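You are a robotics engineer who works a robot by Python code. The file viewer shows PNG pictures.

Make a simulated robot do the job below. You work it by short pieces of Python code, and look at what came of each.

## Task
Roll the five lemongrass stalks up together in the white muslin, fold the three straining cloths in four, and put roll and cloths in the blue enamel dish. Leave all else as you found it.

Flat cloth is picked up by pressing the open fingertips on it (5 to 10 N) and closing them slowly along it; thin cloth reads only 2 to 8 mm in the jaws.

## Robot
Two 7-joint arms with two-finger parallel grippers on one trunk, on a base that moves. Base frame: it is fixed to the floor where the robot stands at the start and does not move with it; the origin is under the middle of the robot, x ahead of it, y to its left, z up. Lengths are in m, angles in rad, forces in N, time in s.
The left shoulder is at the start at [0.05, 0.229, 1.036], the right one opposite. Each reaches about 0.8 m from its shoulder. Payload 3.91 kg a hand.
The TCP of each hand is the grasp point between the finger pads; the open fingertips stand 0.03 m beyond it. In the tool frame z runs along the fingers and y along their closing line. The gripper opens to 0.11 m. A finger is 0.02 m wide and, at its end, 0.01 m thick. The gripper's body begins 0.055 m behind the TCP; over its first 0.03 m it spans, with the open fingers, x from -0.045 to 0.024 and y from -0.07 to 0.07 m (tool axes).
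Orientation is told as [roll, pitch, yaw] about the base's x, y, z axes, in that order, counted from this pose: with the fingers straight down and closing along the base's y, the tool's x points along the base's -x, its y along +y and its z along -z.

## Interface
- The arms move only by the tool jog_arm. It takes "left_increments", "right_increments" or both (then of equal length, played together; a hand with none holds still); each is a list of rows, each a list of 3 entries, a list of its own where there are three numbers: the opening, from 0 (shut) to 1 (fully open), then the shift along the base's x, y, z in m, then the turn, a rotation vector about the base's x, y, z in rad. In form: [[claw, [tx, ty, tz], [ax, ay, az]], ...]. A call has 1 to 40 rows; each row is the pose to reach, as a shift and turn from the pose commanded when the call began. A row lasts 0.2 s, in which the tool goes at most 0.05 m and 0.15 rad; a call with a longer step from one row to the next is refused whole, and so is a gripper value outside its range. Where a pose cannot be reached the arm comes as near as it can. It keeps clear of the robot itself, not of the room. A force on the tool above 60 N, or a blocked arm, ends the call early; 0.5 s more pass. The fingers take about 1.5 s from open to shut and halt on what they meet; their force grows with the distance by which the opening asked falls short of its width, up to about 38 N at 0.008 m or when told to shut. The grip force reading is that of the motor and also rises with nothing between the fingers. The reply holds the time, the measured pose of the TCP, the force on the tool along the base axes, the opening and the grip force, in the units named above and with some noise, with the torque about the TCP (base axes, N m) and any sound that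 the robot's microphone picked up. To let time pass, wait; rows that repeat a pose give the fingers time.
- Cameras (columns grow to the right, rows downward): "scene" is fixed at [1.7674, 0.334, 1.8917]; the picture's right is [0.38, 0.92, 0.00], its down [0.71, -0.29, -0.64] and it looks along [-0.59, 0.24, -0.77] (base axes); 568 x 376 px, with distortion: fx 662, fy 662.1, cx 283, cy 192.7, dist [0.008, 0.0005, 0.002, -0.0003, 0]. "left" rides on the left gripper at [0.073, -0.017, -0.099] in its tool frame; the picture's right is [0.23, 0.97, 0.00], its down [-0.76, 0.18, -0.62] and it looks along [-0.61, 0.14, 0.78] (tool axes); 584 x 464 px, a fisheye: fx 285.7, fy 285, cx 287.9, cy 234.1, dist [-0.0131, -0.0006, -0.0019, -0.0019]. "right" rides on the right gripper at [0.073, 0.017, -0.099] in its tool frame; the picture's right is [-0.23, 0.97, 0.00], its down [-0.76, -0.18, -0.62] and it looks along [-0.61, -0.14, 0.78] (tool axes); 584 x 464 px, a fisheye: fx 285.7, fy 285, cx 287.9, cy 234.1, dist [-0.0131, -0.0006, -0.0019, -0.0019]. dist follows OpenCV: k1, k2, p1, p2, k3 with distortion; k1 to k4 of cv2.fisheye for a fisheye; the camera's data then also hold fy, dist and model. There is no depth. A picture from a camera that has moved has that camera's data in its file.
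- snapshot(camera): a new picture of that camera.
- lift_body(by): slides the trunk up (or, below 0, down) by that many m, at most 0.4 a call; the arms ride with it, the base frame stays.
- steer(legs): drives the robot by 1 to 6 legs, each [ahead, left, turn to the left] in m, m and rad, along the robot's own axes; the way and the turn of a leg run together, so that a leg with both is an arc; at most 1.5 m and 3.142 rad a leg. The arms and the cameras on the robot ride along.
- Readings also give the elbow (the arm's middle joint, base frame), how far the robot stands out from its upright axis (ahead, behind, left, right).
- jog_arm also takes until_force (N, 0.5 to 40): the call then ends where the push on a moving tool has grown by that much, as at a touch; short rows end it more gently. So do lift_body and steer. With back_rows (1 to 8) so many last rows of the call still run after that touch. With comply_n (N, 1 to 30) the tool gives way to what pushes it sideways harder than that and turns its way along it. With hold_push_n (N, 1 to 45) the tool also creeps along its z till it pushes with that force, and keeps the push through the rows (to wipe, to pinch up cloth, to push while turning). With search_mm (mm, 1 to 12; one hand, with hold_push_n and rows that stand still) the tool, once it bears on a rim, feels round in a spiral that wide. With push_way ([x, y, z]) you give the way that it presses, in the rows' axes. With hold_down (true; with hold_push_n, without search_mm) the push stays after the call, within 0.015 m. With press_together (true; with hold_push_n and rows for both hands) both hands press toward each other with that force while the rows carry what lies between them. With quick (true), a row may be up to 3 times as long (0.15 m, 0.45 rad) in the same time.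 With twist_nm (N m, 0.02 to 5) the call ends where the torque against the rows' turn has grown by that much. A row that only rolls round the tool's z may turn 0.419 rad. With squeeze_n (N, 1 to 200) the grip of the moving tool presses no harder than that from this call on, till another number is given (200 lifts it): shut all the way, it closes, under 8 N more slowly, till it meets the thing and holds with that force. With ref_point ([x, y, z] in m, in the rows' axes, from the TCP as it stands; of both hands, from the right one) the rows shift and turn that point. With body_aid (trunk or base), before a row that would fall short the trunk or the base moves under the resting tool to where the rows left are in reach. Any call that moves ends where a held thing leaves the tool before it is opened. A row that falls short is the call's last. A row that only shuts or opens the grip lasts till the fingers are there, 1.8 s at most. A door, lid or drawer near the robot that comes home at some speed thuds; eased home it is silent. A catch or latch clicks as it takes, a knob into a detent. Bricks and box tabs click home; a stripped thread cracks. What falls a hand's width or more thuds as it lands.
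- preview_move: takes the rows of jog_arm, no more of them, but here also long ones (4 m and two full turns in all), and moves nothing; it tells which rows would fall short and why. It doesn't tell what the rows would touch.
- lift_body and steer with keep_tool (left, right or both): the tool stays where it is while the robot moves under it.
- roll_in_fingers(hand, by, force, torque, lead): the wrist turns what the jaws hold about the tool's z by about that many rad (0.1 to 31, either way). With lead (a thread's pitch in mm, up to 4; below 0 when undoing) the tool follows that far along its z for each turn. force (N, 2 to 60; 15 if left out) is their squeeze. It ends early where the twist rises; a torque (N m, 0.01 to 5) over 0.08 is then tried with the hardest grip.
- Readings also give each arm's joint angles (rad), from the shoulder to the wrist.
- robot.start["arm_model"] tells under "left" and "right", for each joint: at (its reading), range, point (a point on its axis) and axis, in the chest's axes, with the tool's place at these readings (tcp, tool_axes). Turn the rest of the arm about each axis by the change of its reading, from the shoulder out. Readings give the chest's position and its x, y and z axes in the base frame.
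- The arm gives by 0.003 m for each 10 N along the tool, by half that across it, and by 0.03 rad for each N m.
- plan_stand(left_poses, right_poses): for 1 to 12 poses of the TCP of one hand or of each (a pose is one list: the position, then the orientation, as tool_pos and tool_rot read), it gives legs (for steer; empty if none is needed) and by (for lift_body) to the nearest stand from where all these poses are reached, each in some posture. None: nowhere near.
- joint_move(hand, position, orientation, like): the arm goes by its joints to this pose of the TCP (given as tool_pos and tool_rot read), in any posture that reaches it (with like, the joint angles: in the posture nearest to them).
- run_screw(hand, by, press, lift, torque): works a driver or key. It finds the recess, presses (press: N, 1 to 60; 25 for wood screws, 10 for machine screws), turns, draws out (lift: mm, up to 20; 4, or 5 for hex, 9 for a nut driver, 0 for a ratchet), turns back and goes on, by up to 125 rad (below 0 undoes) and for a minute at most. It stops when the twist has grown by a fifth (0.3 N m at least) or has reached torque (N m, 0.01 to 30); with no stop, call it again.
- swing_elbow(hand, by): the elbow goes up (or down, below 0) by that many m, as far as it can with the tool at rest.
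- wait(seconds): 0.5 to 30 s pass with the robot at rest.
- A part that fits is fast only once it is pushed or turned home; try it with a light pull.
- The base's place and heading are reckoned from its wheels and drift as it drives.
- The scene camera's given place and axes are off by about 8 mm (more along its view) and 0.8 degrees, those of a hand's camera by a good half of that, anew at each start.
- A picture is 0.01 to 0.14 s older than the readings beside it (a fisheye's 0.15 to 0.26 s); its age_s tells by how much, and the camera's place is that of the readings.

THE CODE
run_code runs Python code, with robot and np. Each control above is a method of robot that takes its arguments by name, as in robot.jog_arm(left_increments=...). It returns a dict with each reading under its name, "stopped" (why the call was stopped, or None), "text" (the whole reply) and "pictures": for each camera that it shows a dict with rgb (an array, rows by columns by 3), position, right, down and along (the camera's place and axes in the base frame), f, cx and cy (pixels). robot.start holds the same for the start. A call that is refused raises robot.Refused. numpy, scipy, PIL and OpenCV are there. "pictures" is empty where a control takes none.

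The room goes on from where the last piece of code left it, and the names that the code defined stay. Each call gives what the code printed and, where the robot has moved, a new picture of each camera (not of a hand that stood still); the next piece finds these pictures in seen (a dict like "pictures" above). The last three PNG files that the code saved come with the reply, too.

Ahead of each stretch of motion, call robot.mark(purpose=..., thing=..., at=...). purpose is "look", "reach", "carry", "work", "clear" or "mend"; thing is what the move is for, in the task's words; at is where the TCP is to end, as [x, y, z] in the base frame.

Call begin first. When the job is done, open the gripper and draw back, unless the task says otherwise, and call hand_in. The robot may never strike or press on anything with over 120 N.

Request:
begin()

```text
The code runs in /workdir/runs/start0.
clock: 0.0
left_tool_pos: [0.3894, 0.4274, 0.8849]
left_tool_rot: [-0.004, -0.005, 0.0]
left_ft_force: [0.0, 0.0, 0.0]
left_torque: [0.0, 0.0, 0.0]
left_opening: 0.11
left_finger_force: 0.0
left_joint angles: [2.251, -0.204, 2.197, 1.869, -2.168, -1.03, -1.276]
left_elbow: [0.2959, 0.1821, 1.2199]
right_tool_pos: [0.4971, 0.0302, 0.9055]
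right_tool_rot: [-0.01, 0.0, 0.0]
right_ft_force: [0.0, 0.0, 0.0]
right_torque: [0.0, 0.0, 0.0]
right_opening: 0.11
right_finger_force: 0.0
right_joint angles: [1.632, 0.077, -1.463, 1.232, -1.555, 1.705, -1.981]
right_elbow: [0.3599, -0.2329, 1.0569]
trunk travel left (down, up): [-0.256, 0.247]
robot x, y, heading: [-0.0023, -0.0026, -0.002]
stands out: [0.54, 0.3, 0.5, 0.3]
chest position: [-0.0001, -0.0, 1.036]
chest axes: [[1.0, 0.0, 0.0], [0.0, 1.0, 0.0], [0.0, 0.0, 1.0]]
at 0 s; pictures: scene, right, left
```

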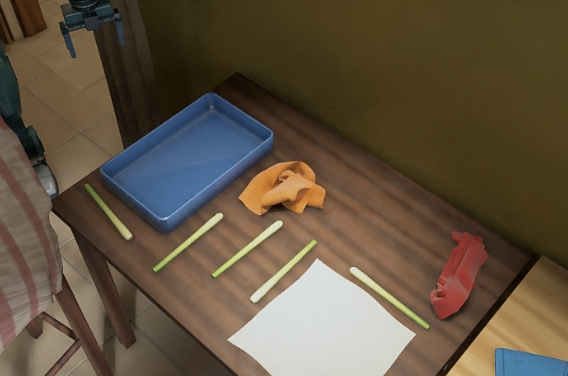

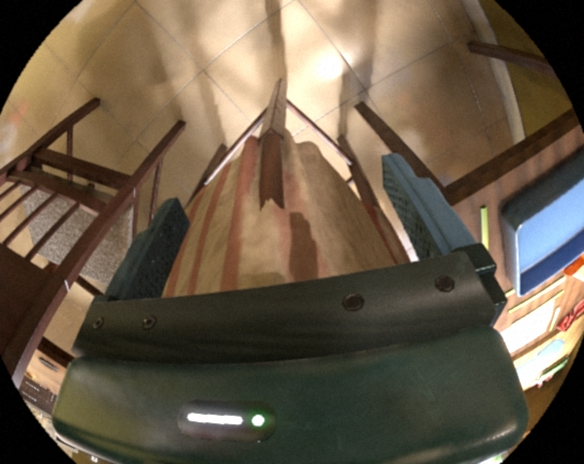

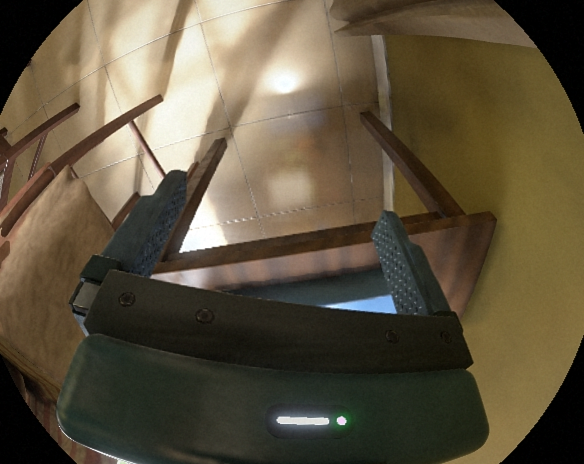

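```python
from PIL import Image
import cv2, json
s=robot.start
print([k for k in s.keys()])
for c,p in s['pictures'].items():
    print(c,{k:(v if k!='rgb' else v.shape) for k,v in p.items()})
print(s['arm_model'])
def save(img,name,sc=2):
    Image.fromarray(cv2.resize(img,None,fx=sc,fy=sc,interpolation=cv2.INTER_CUBIC)).save(name)
save(s['pictures']['scene']['rgb'],'a.png',3)
save(s['pictures']['right']['rgb'],'b.png',2)
save(s['pictures']['left']['rgb'],'c.png',2)
print([m for m in dir(robot) if not m.startswith('_')])
```

```text
['stopped', 'text', 'clock', 'left_tool_pos', 'left_tool_rot', 'left_ft_force', 'left_torque', 'left_opening', 'left_finger_force', 'left_joint angles', 'left_elbow', 'right_tool_pos', 'right_tool_rot', 'right_ft_force', 'right_torque', 'right_opening', 'right_finger_force', 'right_joint angles', 'right_elbow', 'trunk travel left (down, up)', 'robot x, y, heading', 'stands out', 'chest position', 'chest axes', 'pictures', 'arm_model']
scene {'position': array([1.7674, 0.334 , 1.8917]), 'right': array([0.382 , 0.9242, 0.    ]), 'down': array([ 0.7122, -0.2944, -0.6372]), 'along': array([-0.5889,  0.2434, -0.7707]), 'f': 662.0, 'cx': 283.0, 'cy': 192.7, 'fy': 662.1, 'dist': array([ 0.008 ,  0.0005,  0.002 , -0.0003,  0.    ]), 'model': 'radial', 'age_s': 0.087, 'rgb': (376, 568, 3)}
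right {'position': array([0.4237, 0.0477, 1.0038]), 'right': array([ 0.2265,  0.9739, -0.0097]), 'down': array([ 0.7614, -0.1709,  0.6254]), 'along': array([ 0.6074, -0.149 , -0.7803]), 'f': 285.7, 'cx': 287.9, 'cy': 234.1, 'fy': 285.0, 'dist': array([-0.0131, -0.0006, -0.0019, -0.0019]), 'model': 'fisheye', 'age_s': 0.225, 'rgb': (464, 584, 3)}
left {'position': array([0.316 , 0.4116, 0.9836]), 'right': array([-0.2285,  0.9735, -0.005 ]), 'down': array([0.7582, 0.1812, 0.6263]), 'along': array([ 0.6106,  0.1393, -0.7796]), 'f': 285.7, 'cx': 287.9, 'cy': 234.1, 'fy': 285.0, 'dist': array([-0.0131, -0.0006, -0.0019, -0.0019]), 'model': 'fisheye', 'age_s': 0.195, 'rgb': (464, 584, 3)}
{'left': {'at': [2.25235, -0.2049, 2.19685, 1.86977, -2.1677, -1.02905, -1.27636], 'range': [[-1.15192, 2.96706], [-0.40143, 2.56563], [-2.56563, 2.56563], [0.03491, 2.51327], [-2.86234, 2.86234], [-2.00713, 2.00713], [-3.00197, 3.00197]], 'point': [[0.05, 0.1646, 0.0], [0.05, 0.229, 0.0], [0.1207, 0.2101, 0.0574], [0.2957, 0.1818, 0.1842], [0.3372, 0.2611, 0.1443], [0.3885, 0.428, 0.0387], [0.3887, 0.4278, -0.0163]], 'axis': [[0.0, -1.0, 0.0], [-0.63, 0.0, 0.7766], [-0.7604, 0.2035, -0.6168], [-0.418, 0.5736, 0.7044], [-0.2512, -0.8182, 0.5172], [0.957, -0.29, 0.006], [-0.0052, 0.0035, 1.0]], 'slides': [False, False, False, False, False, False, False], 'tcp': [0.3895, 0.4274, -0.1513], 'tool_axes': [[-1.0, -0.0002, -0.0052], [-0.0002, 1.0, -0.0035], [0.0052, -0.0035, -1.0]]}, 'right': {'at': [1.63223, 0.07645, -1.46293, 1.2322, -1.55456, 1.70571, -1.98112], 'range': [[-1.15192, 2.96706], [-0.40143, 2.56563], [-2.56563, 2.56563], [0.03491, 2.51327], [-2.86234, 2.86234], [-2.00713, 2.00713], [-3.00197, 3.00197]], 'point': [[0.05, -0.1646, 0.0], [0.05, -0.229, 0.0], [0.1426, -0.2361, 0.0057], [0.3599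, -0.2328, 0.0212], [0.4162, -0.1535, 0.0337], [0.497, 0.032, 0.0594], [0.497, 0.0315, 0.0044]], 'axis': [[0.0, -1.0, 0.0], [0.0613, 0.0, -0.9981], [0.9952, -0.0763, 0.0612], [-0.0692, -0.1073, 0.9918], [0.3958, 0.9097, 0.126], [-0.9167, 0.3995, -0.0044], [0.0006, -0.0097, -1.0]], 'slides': [False, False, False, False, False, False, False], 'tcp': [0.4971, 0.0302, -0.1306], 'tool_axes': [[-1.0, 0.0007, -0.0006], [0.0007, 1.0, -0.0097], [0.0006, -0.0097, -1.0]]}}
['Refused', 'start']
at 0 s; pictures: a.png, b.png, c.png
```

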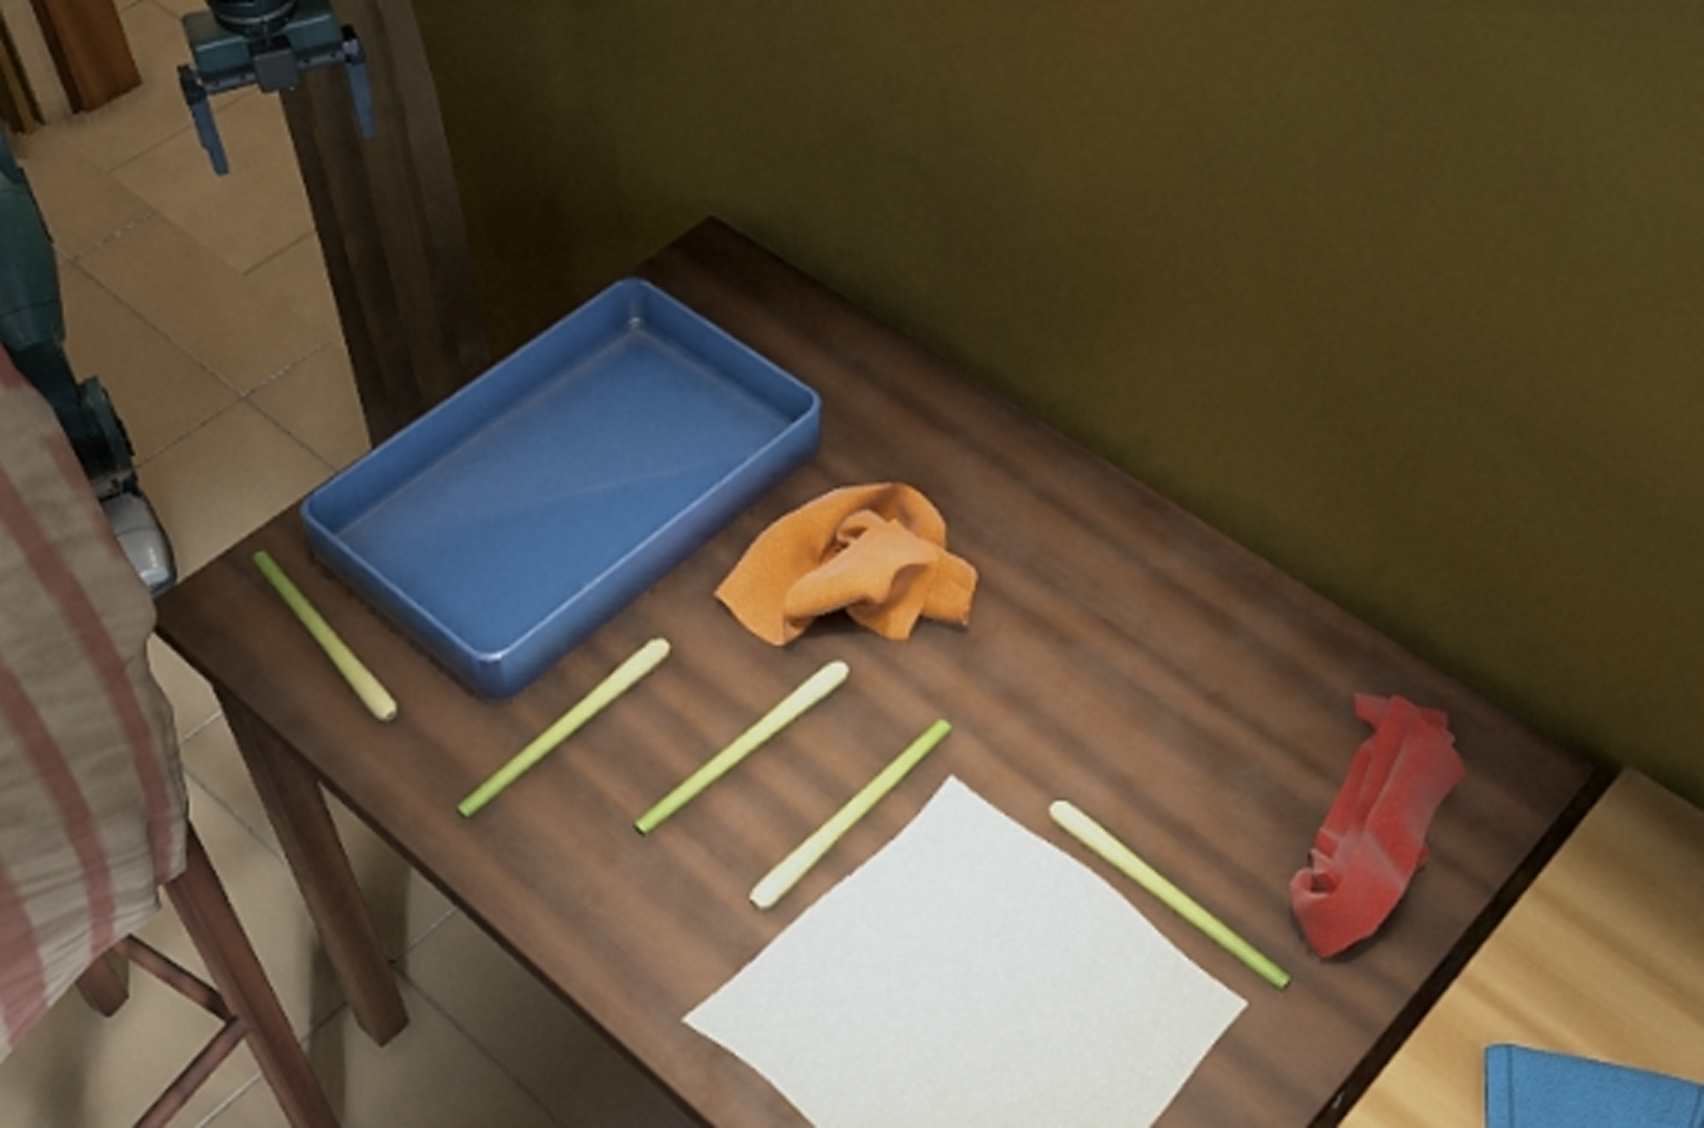

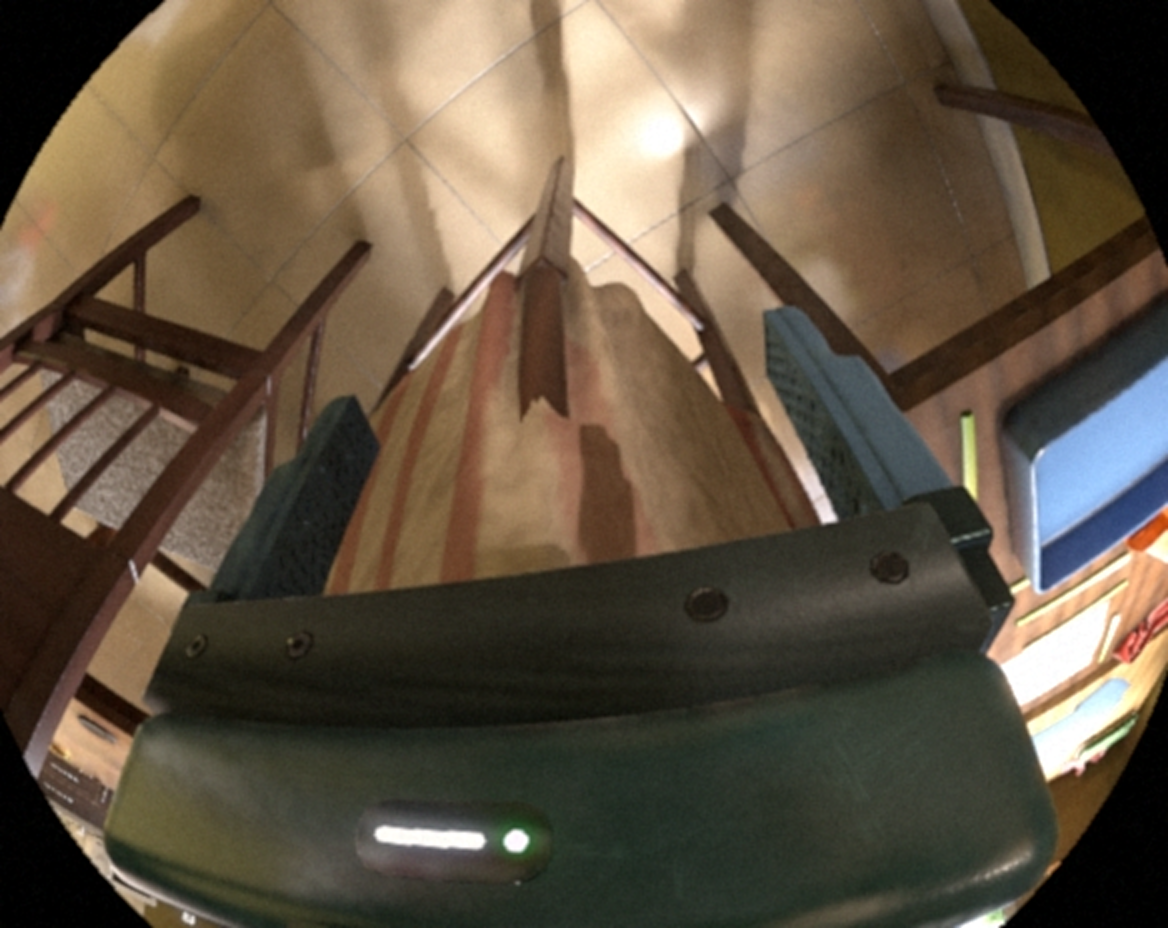

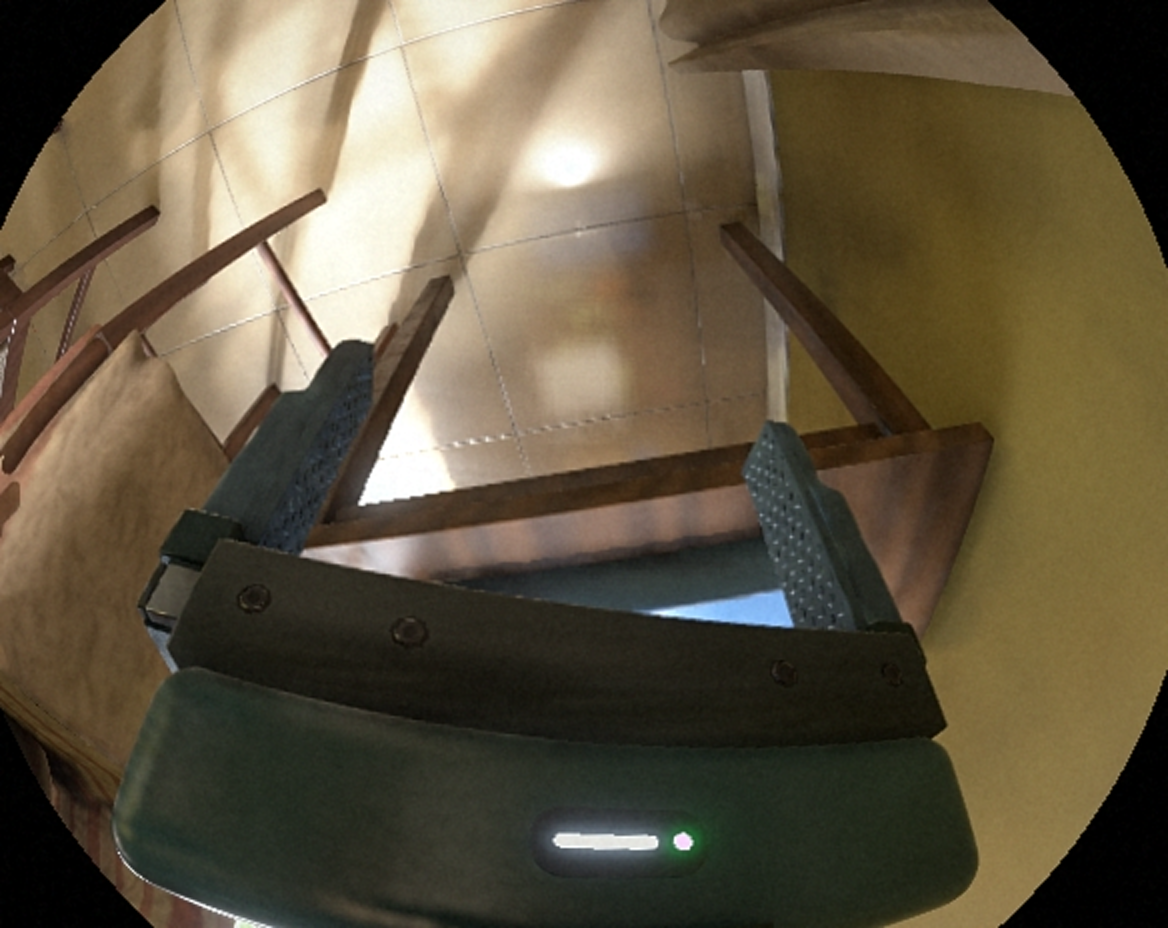

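```python
def ray(p,u,v):
    K=np.array([[p['f'],0,p['cx']],[0,p.get('fy',p['f']),p['cy']],[0,0,1]])
    if p['model']=='fisheye':
        x=(u-p['cx'])/p['f']; y=(v-p['cy'])/p['fy']
        td=np.hypot(x,y); k=p['dist']; t=td
        for _ in range(30):
            f=t*(1+k[0]*t**2+k[1]*t**4+k[2]*t**6+k[3]*t**8)-td
            df=1+3*k[0]*t**2+5*k[1]*t**4+7*k[2]*t**6+9*k[3]*t**8
            t-=f/df
        s_=np.sin(t)/max(td,1e-9)
        d=np.array([x*s_,y*s_,np.cos(t)])
    else:
        q=cv2.undistortPoints(np.array([[[u,v]]],float),K,np.array(p['dist'],float))[0,0]
        d=np.array([q[0],q[1],1.])
    w=d[0]*np.array(p['right'])+d[1]*np.array(p['down'])+d[2]*np.array(p['along'])
    return np.array(p['position'],float),w/np.linalg.norm(w)
def onz(p,u,v,z):
    o,d=ray(p,u,v); return o+d*(z-o[2])/d[2]
def proj(p,X):
    X=np.asarray(X,float); sh=X.shape[:-1]; X=X.reshape(-1,3)-np.array(p['position'])
    a=X@np.array(p['right']); b=X@np.array(p['down']); c=X@np.array(p['along'])
    k=p['dist']
    if p['model']=='fisheye':
        r=np.hypot(a,b); t=np.arctan2(r,c)
        td=t*(1+k[0]*t**2+k[1]*t**4+k[2]*t**6+k[3]*t**8)
        td=np.where(t>1.45,10,td)
        x=a/np.maximum(r,1e-9)*td; y=b/np.maximum(r,1e-9)*td
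    else:
        c=np.where(c<1e-3,1e-3,c)
        x0=a/c;y0=b/c;r2=x0**2+y0**2
        g=1+k[0]*r2+k[1]*r2**2+k[4]*r2**3
        x=x0*g+2*k[2]*x0*y0+k[3]*(r2+2*x0**2); y=y0*g+k[2]*(r2+2*y0**2)+2*k[3]*x0*y0
    return np.stack([p['f']*x+p['cx'],p['fy']*y+p['cy']],-1).reshape(*sh,2)
def tri(*rs):
    A=np.zeros((3,3));b=np.zeros(3)
    for o,d in rs:
        M=np.eye(3)-np.outer(d,d);A+=M;b+=M@o
    X=np.linalg.solve(A,b)
    return X,[float(np.linalg.norm(np.cross(X-o,d))) for o,d in rs]
np.set_printoptions(precision=4,suppress=True,linewidth=160)
P0=s['pictures'];S=P0['scene'];R0=P0['right'];L0=P0['left']
def up(u,v,sc): return ((u+.5)/sc-.5,(v+.5)/sc-.5)
print('far corner',tri(ray(S,*up(712,216,3)),ray(L0,*up(993,440,2))))
print('stalk tip',tri(ray(S,*up(259,556,3)),ray(R0,*up(967,414,2))))
print('near corner',tri(ray(S,*up(152,598,3)),ray(R0,*up(903,411,2)),ray(L0,*up(303,548,2))))
print('leg',tri(ray(S,*up(385,1040,3)),ray(R0,*up(715,210,2)),ray(L0,*up(442,280,2))))
for nm,(u,v) in dict(leg_r=(718,208),leg_r2=(938,95),ch1=(562,158),ch2=(682,272),ch3=(445,290),cb1=(365,245),cb2=(197,200)).items():
    print(nm,onz(R0,*up(u,v,2),0))
for nm,(u,v) in dict(leg1=(442,278),leg2=(730,226),ch1=(322,192),ch2=(155,210),ch3=(275,388),ch4=(392,325),w1=(745,75),w2=(768,420),cb=(8,260)).items():
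    print(nm,onz(L0,*up(u,v,2),0))
```

```text
far corner (array([0.4318, 0.7484, 0.7151]), [0.005286625436931532, 0.005286625436931264])
stalk tip (array([0.667 , 0.2865, 0.7065]), [0.004990274040226594, 0.004990274040226467])
near corner (array([0.6729, 0.2337, 0.6924]), [0.02957026643471012, 0.005869682119084632, 0.03088164251186982])
leg (array([ 0.7028,  0.2423, -0.0146]), [0.007414767522384056, 0.01606198528540933, 0.013612777689474198])
leg_r [0.6833 0.2345 0.    ]
leg_r2 [0.4891 0.707  0.    ]
ch1 [ 0.5421 -0.0146  0.    ]
ch2 [0.7953 0.1508 0.    ]
ch3 [ 0.7298 -0.2873  0.    ]
cb1 [ 0.5965 -0.4072  0.    ]
cb2 [ 0.3664 -0.7279  0.    ]
leg1 [0.7073 0.2463 0.    ]
leg2 [0.4885 0.725  0.    ]
ch1 [ 0.5712 -0.0021  0.    ]
ch2 [ 0.6249 -0.4048  0.    ]
ch3 [ 1.0182 -0.1089  0.    ]
ch4 [0.8213 0.159  0.    ]
w1 [0.2169 0.6664 0.    ]
w2 [0.8599 0.9568 0.    ]
cb [ 0.7499 -1.0121  0.    ]
at 0 s; pictures: none, as the robot has not moved
```

```python
def ortho(p,z,x0,x1,y0,y1,res=0.002,grid=0.1,T=None):
    # image: right=+x, up=+y  (in frame T: 3x3 planar transform to base)
    xs=np.arange(x0,x1,res); ys=np.arange(y1,y0,-res)
    X,Y=np.meshgrid(xs,ys)
    Pw=np.stack([X,Y,np.full_like(X,z)],-1)
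    if T is not None:
        Pw=np.stack([T[0,0]*X+T[0,1]*Y+T[0,2],T[1,0]*X+T[1,1]*Y+T[1,2],np.full_like(X,z)],-1)
    uv=proj(p,Pw).astype(np.float32)
    im=cv2.remap(p['rgb'],uv[...,0],uv[...,1],cv2.INTER_CUBIC)
    if grid:
        im=im.copy(); ov=im.copy()
        for g in np.arange(np.ceil(x0/grid-1e-6)*grid,x1,grid):
            c=int(round((g-x0)/res)); cv2.line(ov,(c,0),(c,im.shape[0]),(255,255,0),1)
        for g in np.arange(np.ceil(y0/grid-1e-6)*grid,y1,grid):
            c=int(round((y1-g)/res)); cv2.line(ov,(0,c),(im.shape[1],c),(255,255,0),1)
        im=cv2.addWeighted(ov,.35,im,.65,0)
        for g in np.arange(np.ceil(x0/grid-1e-6)*grid,x1,grid):
            c=int(round((g-x0)/res)); cv2.putText(im,'%.2f'%g,(c+2,12),0,.4,(0,255,255),1)
        for g in np.arange(np.ceil(y0/grid-1e-6)*grid,y1,grid):
            c=int(round((y1-g)/res)); cv2.putText(im,'%.2f'%g,(2,c-2),0,.4,(0,255,255),1)
    return im
Image.fromarray(ortho(S,0.71,0.2,1.8,-0.1,1.4,0.0015)).save('a.png')
Image.fromarray(ortho(R0,0.0,-0.5,2.5,-2,1.2,0.003,0.2)).save('b.png')
Image.fromarray(ortho(R0,0.71,0.3,2.5,-0.2,1.8,0.002,0.1)).save('c.png')
```

```text
at 0 s; pictures: a.png, b.png, c.png
```

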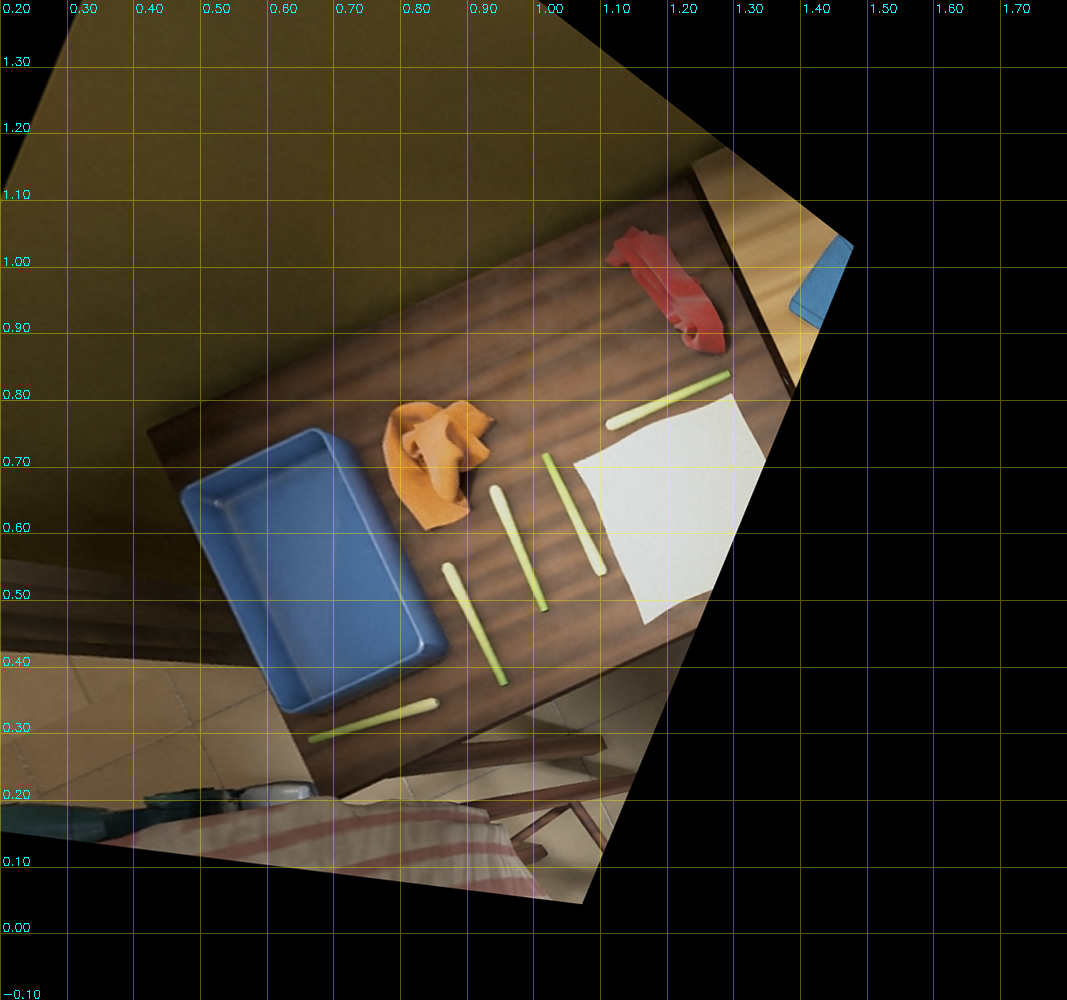

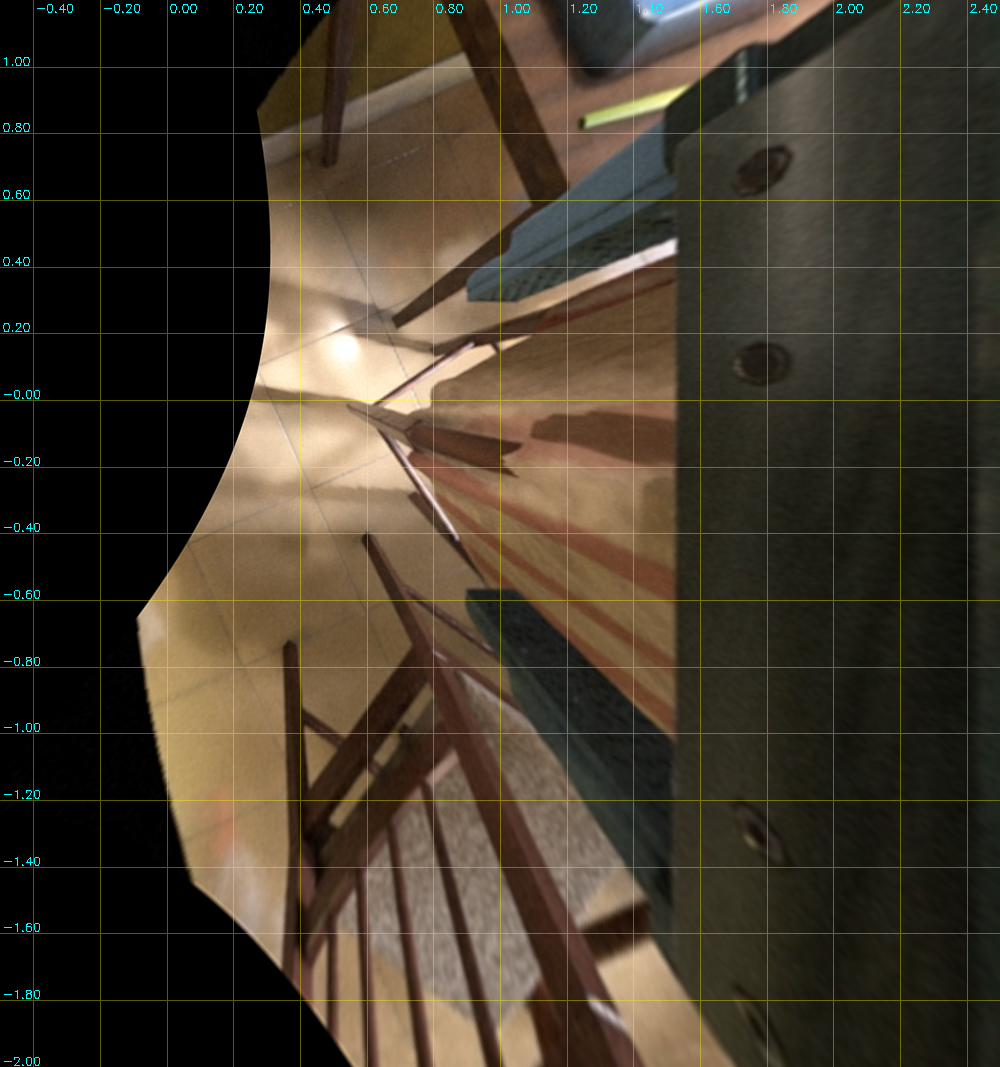

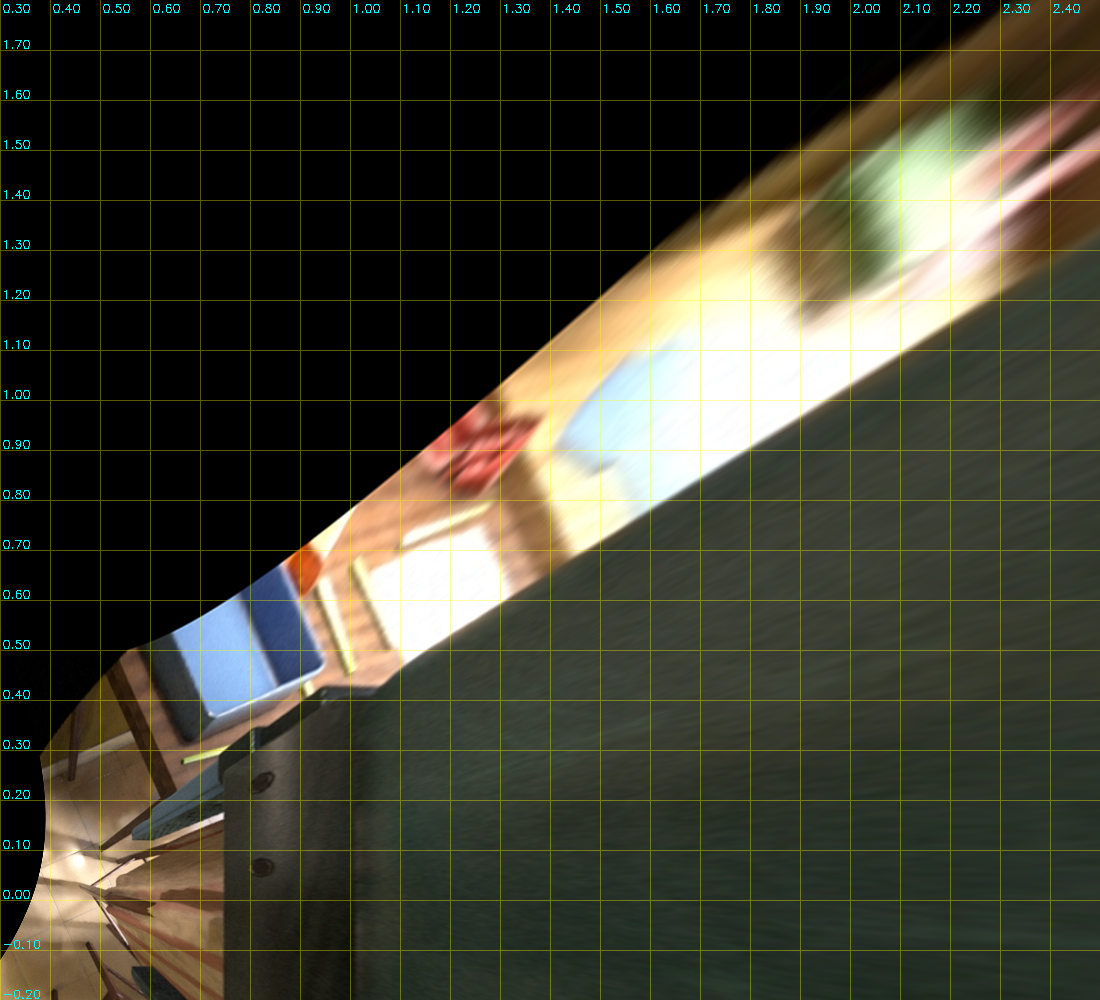

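```python
def view(p,az,el,fov=90,W=900,H=700,gain=1.0):
    az=np.radians(az);el=np.radians(el)
    f=np.array([np.cos(az)*np.cos(el),np.sin(az)*np.cos(el),np.sin(el)])
    r=np.array([np.sin(az),-np.cos(az),0]); d=np.cross(f,r)
    F=W/2/np.tan(np.radians(fov/2))
    U,V=np.meshgrid(np.arange(W)-W/2,np.arange(H)-H/2)
    D=f*F+U[...,None]*r+V[...,None]*d
    uv=proj(p,np.array(p['position'])+D).astype(np.float32)
    im=cv2.remap(p['rgb'],uv[...,0],uv[...,1],cv2.INTER_CUBIC)
    if gain!=1: im=(255*(im/255.)**(1/gain)).astype(np.uint8)
    return im
Image.fromarray(view(R0,-60,-35,100,1100,900,1.4)).save('a.png')
Image.fromarray(view(L0,-50,-40,100,1100,900,1.4)).save('b.png')
Image.fromarray(view(R0,35,-14,45,1100,700,0.7)).save('c.png')
```

```text
at 0 s; pictures: a.png, b.png, c.png
```

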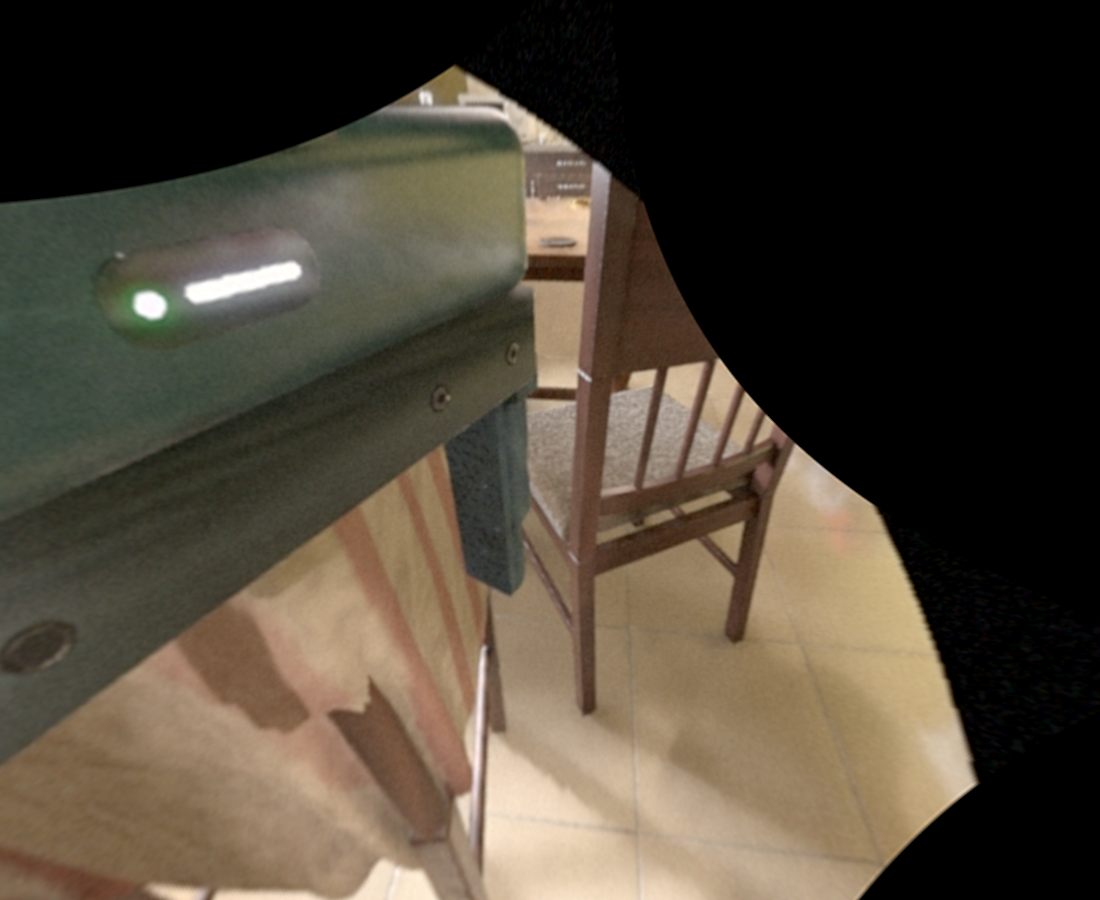

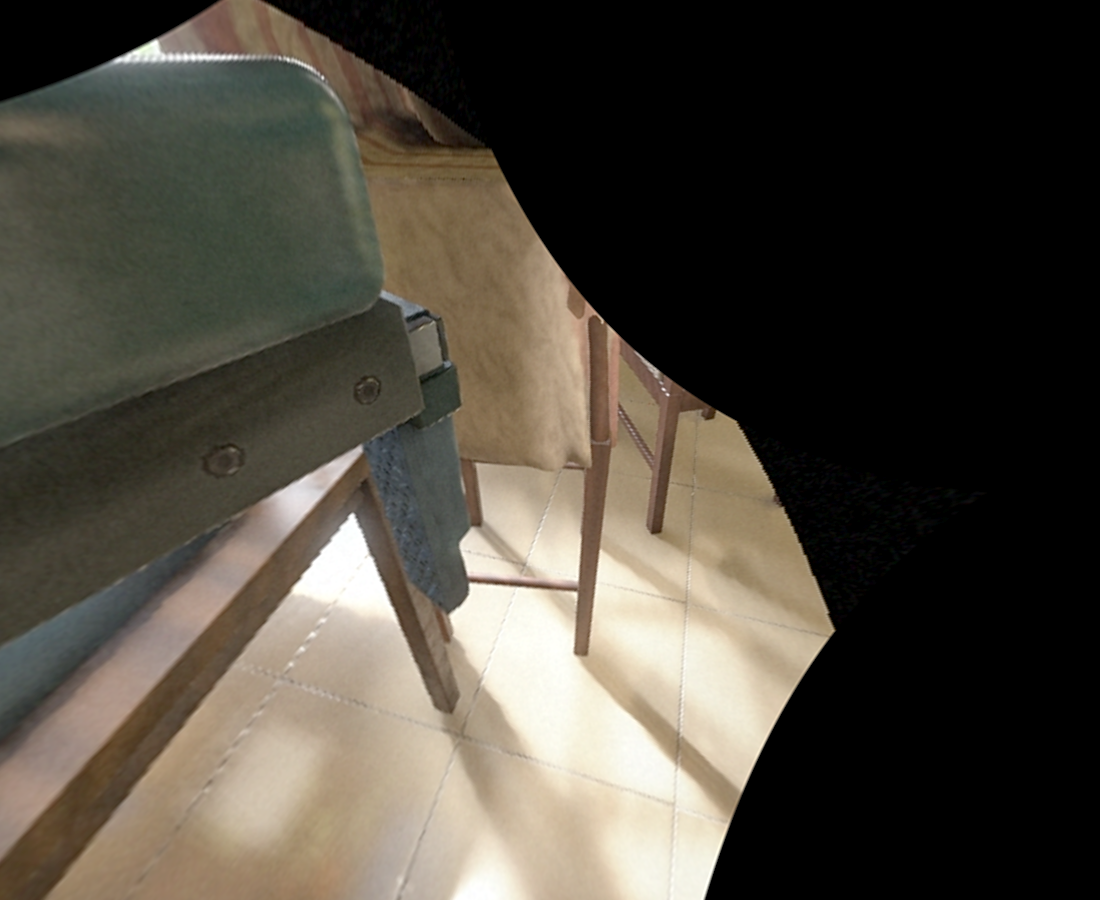

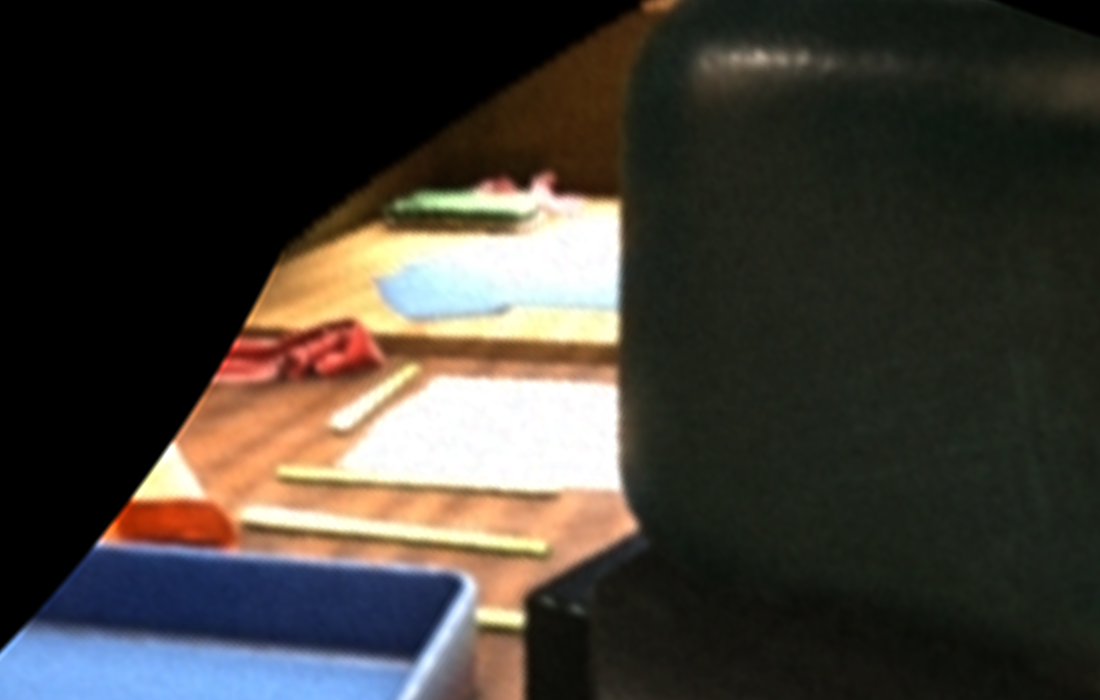

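```python
from scipy.spatial.transform import Rotation as Rot, Slerp
RD=Rot.from_matrix(np.diag([-1.,1,-1]))
ST=dict(s)
def upd(r):
    for k,v in r.items():
        if k not in('pictures','text'): ST[k]=v
    return r
def pos(h): return np.array(ST[h+'_tool_pos'],float)
def rot(h): return Rot.from_euler('xyz',ST[h+'_tool_rot'])   # relative to the down pose
GR={'left':1.0,'right':1.0}
def E(r=0,p=0,y=0): return Rot.from_euler('xyz',[r,p,y],degrees=True)
def brief(r,hs=('left','right')):
    print('t=%.1f stopped=%s'%(r['clock'],r['stopped']))
    for h in hs:
        if h+'_tool_pos' in r:
            print(' ',h,np.array(r[h+'_tool_pos']),np.degrees(r[h+'_tool_rot']).round(1),'F',r[h+'_ft_force'],'open',r[h+'_opening'],'gf',r[h+'_finger_force'],'elb',r[h+'_elbow'])
    for l in r['text'].split('\n'):
        if not any(l.startswith(k) for k in('clock','left_','right_','trunk','robot x','stands','chest')) and l.strip(): print('  #',l)
def dense(h,wps,smooth=0.03):
    # wps: list of (pos,rot or None,grip or None); returns dense samples
    P=[pos(h)];Q=[rot(h)];G=[GR[h]]
    for w in wps:
        w=list(w)+[None]*(3-len(w))
        P.append(P[-1] if w[0] is None else np.array(w[0],float));Q.append(Q[-1] if w[1] is None else w[1]);G.append(G[-1] if w[2] is None else w[2])
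    return P,Q,G
def plan(paths,v=0.04,w=0.12,minrows=1,hold=0,vs=None):
    # paths: {hand: wps}; all hands have equally many waypoints
    D={h:dense(h,wp) for h,wp in paths.items()}
    n=len(next(iter(paths.values())))
    dur=[]
    for i in range(n):
        d=1e-3
        vi=v if vs is None else vs[i]
        for h,(P,Q,G) in D.items():
            d=max(d,np.linalg.norm(P[i+1]-P[i])/vi,(Q[i+1]*Q[i].inv()).magnitude()/w)
        dur.append(d)
    T=np.r_[0,np.cumsum(dur)]
    N=max(minrows,int(np.ceil(T[-1]+(1 if T[-1]>2 else 0))))
    # short ramps at both ends
    wt=np.ones(N)
    if N>=4: wt[0]=wt[-1]=0.5
    ts=np.cumsum(wt)/wt.sum()*T[-1]; ts[-1]=T[-1]
    out={}
    for h,(P,Q,G) in D.items():
        P=np.array(P); sl=Slerp(T,Rot.concatenate(Q))
        rows=[]
        for t in ts:
            p=np.array([np.interp(t,T,P[:,k]) for k in range(3)])
            g=float(np.interp(t,T,G))
            rows.append((g,p,sl(min(t,T[-1]))))
        rows+= [rows[-1]]*hold
        out[h]=rows
    return out
def torows(h,rows):
    p0=pos(h);q0=rot(h)
    return [[float(np.clip(g,0,1)),[float(x) for x in p-p0],[float(x) for x in (q*q0.inv()).as_rotvec()]] for g,p,q in rows]
def prev(pl):
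    n=len(next(iter(pl.values())))
    idx=np.unique(np.linspace(0,n-1,min(n,40)).round().astype(int))
    r=robot.preview_move(**{h+'_increments':torows(h,[rw[i] for i in idx]) for h,rw in pl.items()})
    print('preview:',r['text']); return r
def run(pl,quiet=False,**kw):
    n=len(next(iter(pl.values())))
    k=int(np.ceil(n/40)); cuts=np.linspace(0,n,k+1).round().astype(int)
    for a,b in zip(cuts[:-1],cuts[1:]):
        r=upd(robot.jog_arm(**{h+'_increments':torows(h,rw[a:b]) for h,rw in pl.items()},**kw))
        for h,rw in pl.items(): GR[h]=rw[b-1][0]
        if r['stopped']: break
    if not quiet: brief(r,list(pl))
    return r
pl=plan({'left':[([0.39,0.33,1.10],E(0,-20,0)),([0.38,0.22,1.36],E(0,-52,5))],
         'right':[([0.36,-0.03,0.98],E(0,-5,-15)),([0.27,-0.28,1.33],E(0,-52,-50))]})
print(len(pl['left']));prev(pl)
```

```text
18
preview: left hand would fall short: row 5, 6, 7, 8, 9, 10, 11, 12, 13, 14, 15, 16, 17, 18 (row 5: the arm would meet the robot's body; short by 0.009 m and 0.017 rad; another posture of the arm reaches the last pose; with body_aid the robot looks for a place from which the rows are in reach)
right hand would fall short: row 15, 16, 17, 18 (row 15: joint 1, 6 at its end (1 is at the shoulder); short by 0.023 m and 0.052 rad; the last pose is in reach with the trunk moved by 0.05 m; with body_aid the robot looks for a place from which the rows are in reach)
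at 0 s; pictures: scene
```

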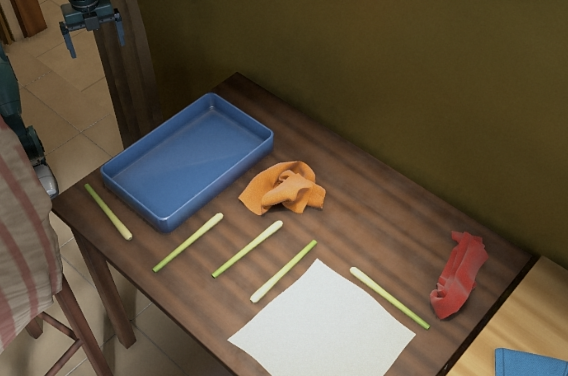

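```python
AM=s['arm_model']
from scipy.optimize import least_squares
def _rod(a,t):
    K=np.array([[0,-a[2],a[1]],[a[2],0,-a[0]],[-a[1],a[0],0]]); return np.eye(3)+np.sin(t)*K+(1-np.cos(t))*K@K
for h in AM:
    m=AM[h]; m['A']=np.array(m['axis'])/np.linalg.norm(m['axis'],axis=1)[:,None]; m['Pn']=np.array(m['point']); m['q0']=np.array(m['at']); m['rg']=np.array(m['range'])
    m['Rt']=Rot.from_matrix(np.array(m['tool_axes']).T).as_matrix()
def fk(h,q):
    m=AM[h];R=np.eye(3);t=np.zeros(3);pts=[]
    for i in range(7):
        pts.append(R@m['Pn'][i]+t)
        Ri=_rod(m['A'][i],q[i]-m['q0'][i]); ti=m['Pn'][i]-Ri@m['Pn'][i]
        t=R@ti+t;R=R@Ri
    return R@np.array(m['tcp'])+t,R@m['Rt'],np.array(pts)
def iks(h,p,Q,n=30,seed=0):
    # p,Q in chest frame (Q relative to the down pose)
    m=AM[h];Rg=(Q*RD).as_matrix();rs=np.random.RandomState(seed);out=[]
    mid=m['rg'].mean(1);half=(m['rg'][:,1]-m['rg'][:,0])/2
    def res(q):
        a,R,_=fk(h,q)
        return np.r_[(a-p)*100,Rot.from_matrix(R@Rg.T).as_rotvec()*30,0.3*((q-mid)/half)**3]
    for k in range(n):
        r=least_squares(res,mid+half*rs.uniform(-.8,.8,7),bounds=(m['rg'][:,0],m['rg'][:,1]),max_nfev=60)
        if np.linalg.norm(r.fun[:6])<0.1 and not any(np.abs(r.x-o).max()<0.2 for o in out): out.append(r.x)
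    out.sort(key=lambda q:np.abs((q-mid)/half).max())
    return out
def margin(h,q):
    m=AM[h];return np.minimum(q-m['rg'][:,0],m['rg'][:,1]-q).min()
for h in AM:
    print(h,fk(h,np.zeros(7)))
for h,p,Q in [('left',[.45,.15,-.3],E()),('right',[.45,-.15,-.3],E()),('left',[.45,.15,-.3],E(y=-90)),('left',[.45,.15,-.3],E(y=90)),('right',[.45,-.15,-.3],E(y=90)),('right',[.45,-.15,-.3],E(y=-90)),('left',[.4,.22,.05],E(0,-52,0)),('right',[.3,-.25,.05],E(0,-52,-45))]:
    print(h,p,Q.as_euler('xyz',degrees=True))
    for q in iks(h,np.array(p),Q,16): print('   ',q.round(2),'m %.2f'%margin(h,q),'elbow',fk(h,q)[2][3].round(2))
```

```text
left (array([ 0.05  ,  0.2291, -0.8   ]), array([[-1.    ,  0.0002, -0.0001],
       [ 0.0002,  1.    , -0.0001],
       [ 0.0001, -0.0001, -1.    ]]), array([[ 0.05  ,  0.1646,  0.    ],
       [ 0.05  ,  0.229 ,  0.    ],
       [ 0.05  ,  0.229 , -0.093 ],
       [ 0.0701,  0.2291, -0.31  ],
       [ 0.0501,  0.229 , -0.406 ],
       [ 0.05  ,  0.2289, -0.61  ],
       [ 0.05  ,  0.229 , -0.665 ]]))
right (array([ 0.05  , -0.2288, -0.8   ]), array([[-1.    , -0.    ,  0.    ],
       [-0.    ,  1.    ,  0.0002],
       [-0.    ,  0.0002, -1.    ]]), array([[ 0.05  , -0.1646,  0.    ],
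       [ 0.05  , -0.229 ,  0.    ],
       [ 0.05  , -0.229 , -0.093 ],
       [ 0.07  , -0.229 , -0.31  ],
       [ 0.05  , -0.2289, -0.406 ],
       [ 0.05  , -0.2288, -0.61  ],
       [ 0.05  , -0.2289, -0.665 ]]))
left [0.45, 0.15, -0.3] [0. 0. 0.]
    [ 1.44  0.66 -1.75  1.75 -1.72  1.33 -2.02] m 0.67 elbow [ 0.3   0.4  -0.04]
    [ 1.37  0.66 -1.66  1.75  1.38 -1.39  1.11] m 0.62 elbow [ 0.3   0.4  -0.05]
right [0.45, -0.15, -0.3] [0. 0. 0.]
    [ 1.44  0.66 -1.75  1.75 -1.72  1.33 -2.02] m 0.67 elbow [ 0.3  -0.4  -0.04]
    [ 1.37  0.67 -1.66  1.75  1.38 -1.39  1.11] m 0.62 elbow [ 0.3  -0.4  -0.05]
left [0.45, 0.15, -0.3] [  0.   0. -90.]
    [ 1.37  0.67 -1.66  1.75  1.38 -1.39 -0.46] m 0.62 elbow [ 0.3   0.4  -0.05]
    [ 1.36  0.67 -1.64  1.75 -1.77  1.4   2.68] m 0.33 elbow [ 0.3   0.4  -0.06]
left [0.45, 0.15, -0.3] [ 0.  0. 90.]
    [ 1.43  0.66 -1.73  1.75 -1.73  1.34 -0.46] m 0.66 elbow [ 0.3   0.4  -0.04]
    [ 1.2   0.66 -1.44  1.75  1.27 -1.52  2.64] m 0.36 elbow [ 0.29  0.4  -0.09]
    [ 1.38  0.66 -1.67  1.75  1.38 -1.38  2.68] m 0.32 elbow [ 0.3   0.4  -0.05]
right [0.45, -0.15, -0.3] [ 0.  0. 90.]
    [ 1.37  0.67 -1.66  1.75  1.38 -1.39 -0.46] m 0.62 elbow [ 0.3  -0.4  -0.05]
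    [ 1.36  0.67 -1.64  1.75 -1.77  1.4   2.68] m 0.33 elbow [ 0.3  -0.4  -0.06]
right [0.45, -0.15, -0.3] [  0.   0. -90.]
    [ 1.43  0.66 -1.73  1.75 -1.73  1.34 -0.46] m 0.66 elbow [ 0.3  -0.4  -0.04]
    [ 1.34  0.67 -1.62  1.75  1.36 -1.41  2.67] m 0.33 elbow [ 0.3  -0.41 -0.06]
left [0.4, 0.22, 0.05] [  0. -52.   0.]
    [ 2.17  1.12 -1.47  2.39 -1.79  1.55 -1.88] m 0.12 elbow [0.17 0.5  0.09]
    [ 2.14  1.12 -1.44  2.39  1.35 -1.56  1.26] m 0.12 elbow [0.18 0.5  0.08]
    [-0.23  2.14  0.85  2.39 -1.66  1.17 -1.82] m 0.12 elbow [0.1  0.48 0.17]
right [0.3, -0.25, 0.05] [ -0. -52. -45.]
    [-0.12  2.44  0.98  2.48  1.84 -1.71  2.11] m 0.03 elbow [ 0.09 -0.42  0.24]
    [-0.12  2.44  0.98  2.48 -1.3   1.71 -1.03] m 0.03 elbow [ 0.09 -0.42  0.24]
    [ 2.71  0.81 -1.85  2.48  1.78 -1.96  2.17] m 0.03 elbow [ 0.15 -0.44  0.21]
    [ 2.7   0.81 -1.85  2.48 -1.36  1.96 -0.97] m 0.03 elbow [ 0.15 -0.44  0.2 ]
at 0 s; pictures: none, as the robot has not moved
```

```python
for p,Q in [([0.36,-0.44,1.04],E(0,-52,-45)),([0.34,-0.46,1.10],E(0,-52,-55)),([0.30,-0.50,1.10],E(0,-55,-60))]:
    for q in iks('right',np.array(p)-[0,0,1.036],Q,10)[:3]: print('   ',q.round(2),'m %.2f'%margin('right',q),'elbow',fk('right',q)[2][3].round(2))
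    pl=plan({'right':[([0.37,-0.02,0.92],E(0,0,-5)),([0.30,-0.25,1.0],E(0,-20,-25)),(p,Q)]})
    print(len(pl['right']));prev(pl)
```

```text
[ 0.44  2.05 -0.12  2.4   1.21 -1.42  1.56] m 0.12 elbow [ 0.01 -0.51  0.14]
    [ 0.44  2.09 -0.13  2.4  -1.92  1.39 -1.57] m 0.12 elbow [ 0.   -0.5   0.14]
    [-0.04  1.56  0.58  2.4  -2.13  1.88 -1.8 ] m 0.12 elbow [ 0.07 -0.54  0.01]
17
preview: every row is in reach
    [ 0.45  2.15  0.01  2.27  1.39 -1.55  1.54] m 0.24 elbow [-0.01 -0.49  0.16]
    [ 0.45  2.17  0.    2.27 -1.74  1.53 -1.6 ] m 0.24 elbow [-0.01 -0.48  0.17]
    [ 1.38 -0.27  0.6   2.27  1.87  1.81  2.41] m 0.14 elbow [ 0.35 -0.16 -0.04]
18
preview: right hand would fall short: row 17, 18 (row 17: joint 1, 6 at its end (1 is at the shoulder); short by 0.024 m and 0.07 rad; another posture of the arm reaches the last pose; with body_aid the robot looks for a place from which the rows are in reach)
    [ 0.74  2.17 -0.27  2.32  1.31 -1.57  1.49] m 0.19 elbow [-0.05 -0.49  0.14]
    [ 0.73  2.19 -0.27  2.32 -1.83  1.55 -1.65] m 0.19 elbow [-0.05 -0.48  0.14]
    [ 1.43 -0.18  0.69  2.32 -1.23 -1.74 -0.83] m 0.19 elbow [ 0.36 -0.19 -0.03]
18
preview: right hand would fall short: row 15, 16, 17, 18 (row 15: joint 1, 6 at its end (1 is at the shoulder); short by 0.038 m and 0.122 rad; another posture of the arm reaches the last pose; with body_aid the robot looks for a place from which the rows are in reach)
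at 0 s; pictures: scene
```

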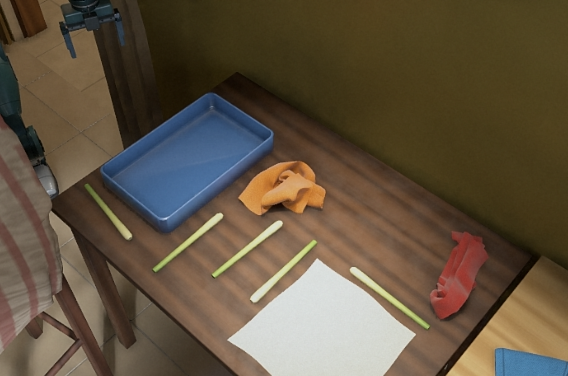

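```python
pl=plan({'right':[([0.37,-0.02,0.92],E(0,0,-5)),([0.29,-0.22,0.95],E(0,-20,-25)),([0.32,-0.43,0.97],E(0,-52,-48))]})
r=prev(pl)
if 'every row' in r['text']:
    robot.mark(purpose='look',thing='the way to the table',at=[0.32,-0.43,1.21])
    r=run(pl)
    if not r['stopped']:
        r=upd(robot.lift_body(by=0.23)); print(r['text'])
```

```text
preview: right hand would fall short: row 9, 10, 11, 12, 13, 14, 15, 16 (row 9: joint 4 at its end (1 is at the shoulder); short by 0.005 m and 0.017 rad; the last pose is in reach with the trunk moved by -0.1 m; with body_aid the robot looks for a place from which the rows are in reach)
at 0 s; pictures: scene
```

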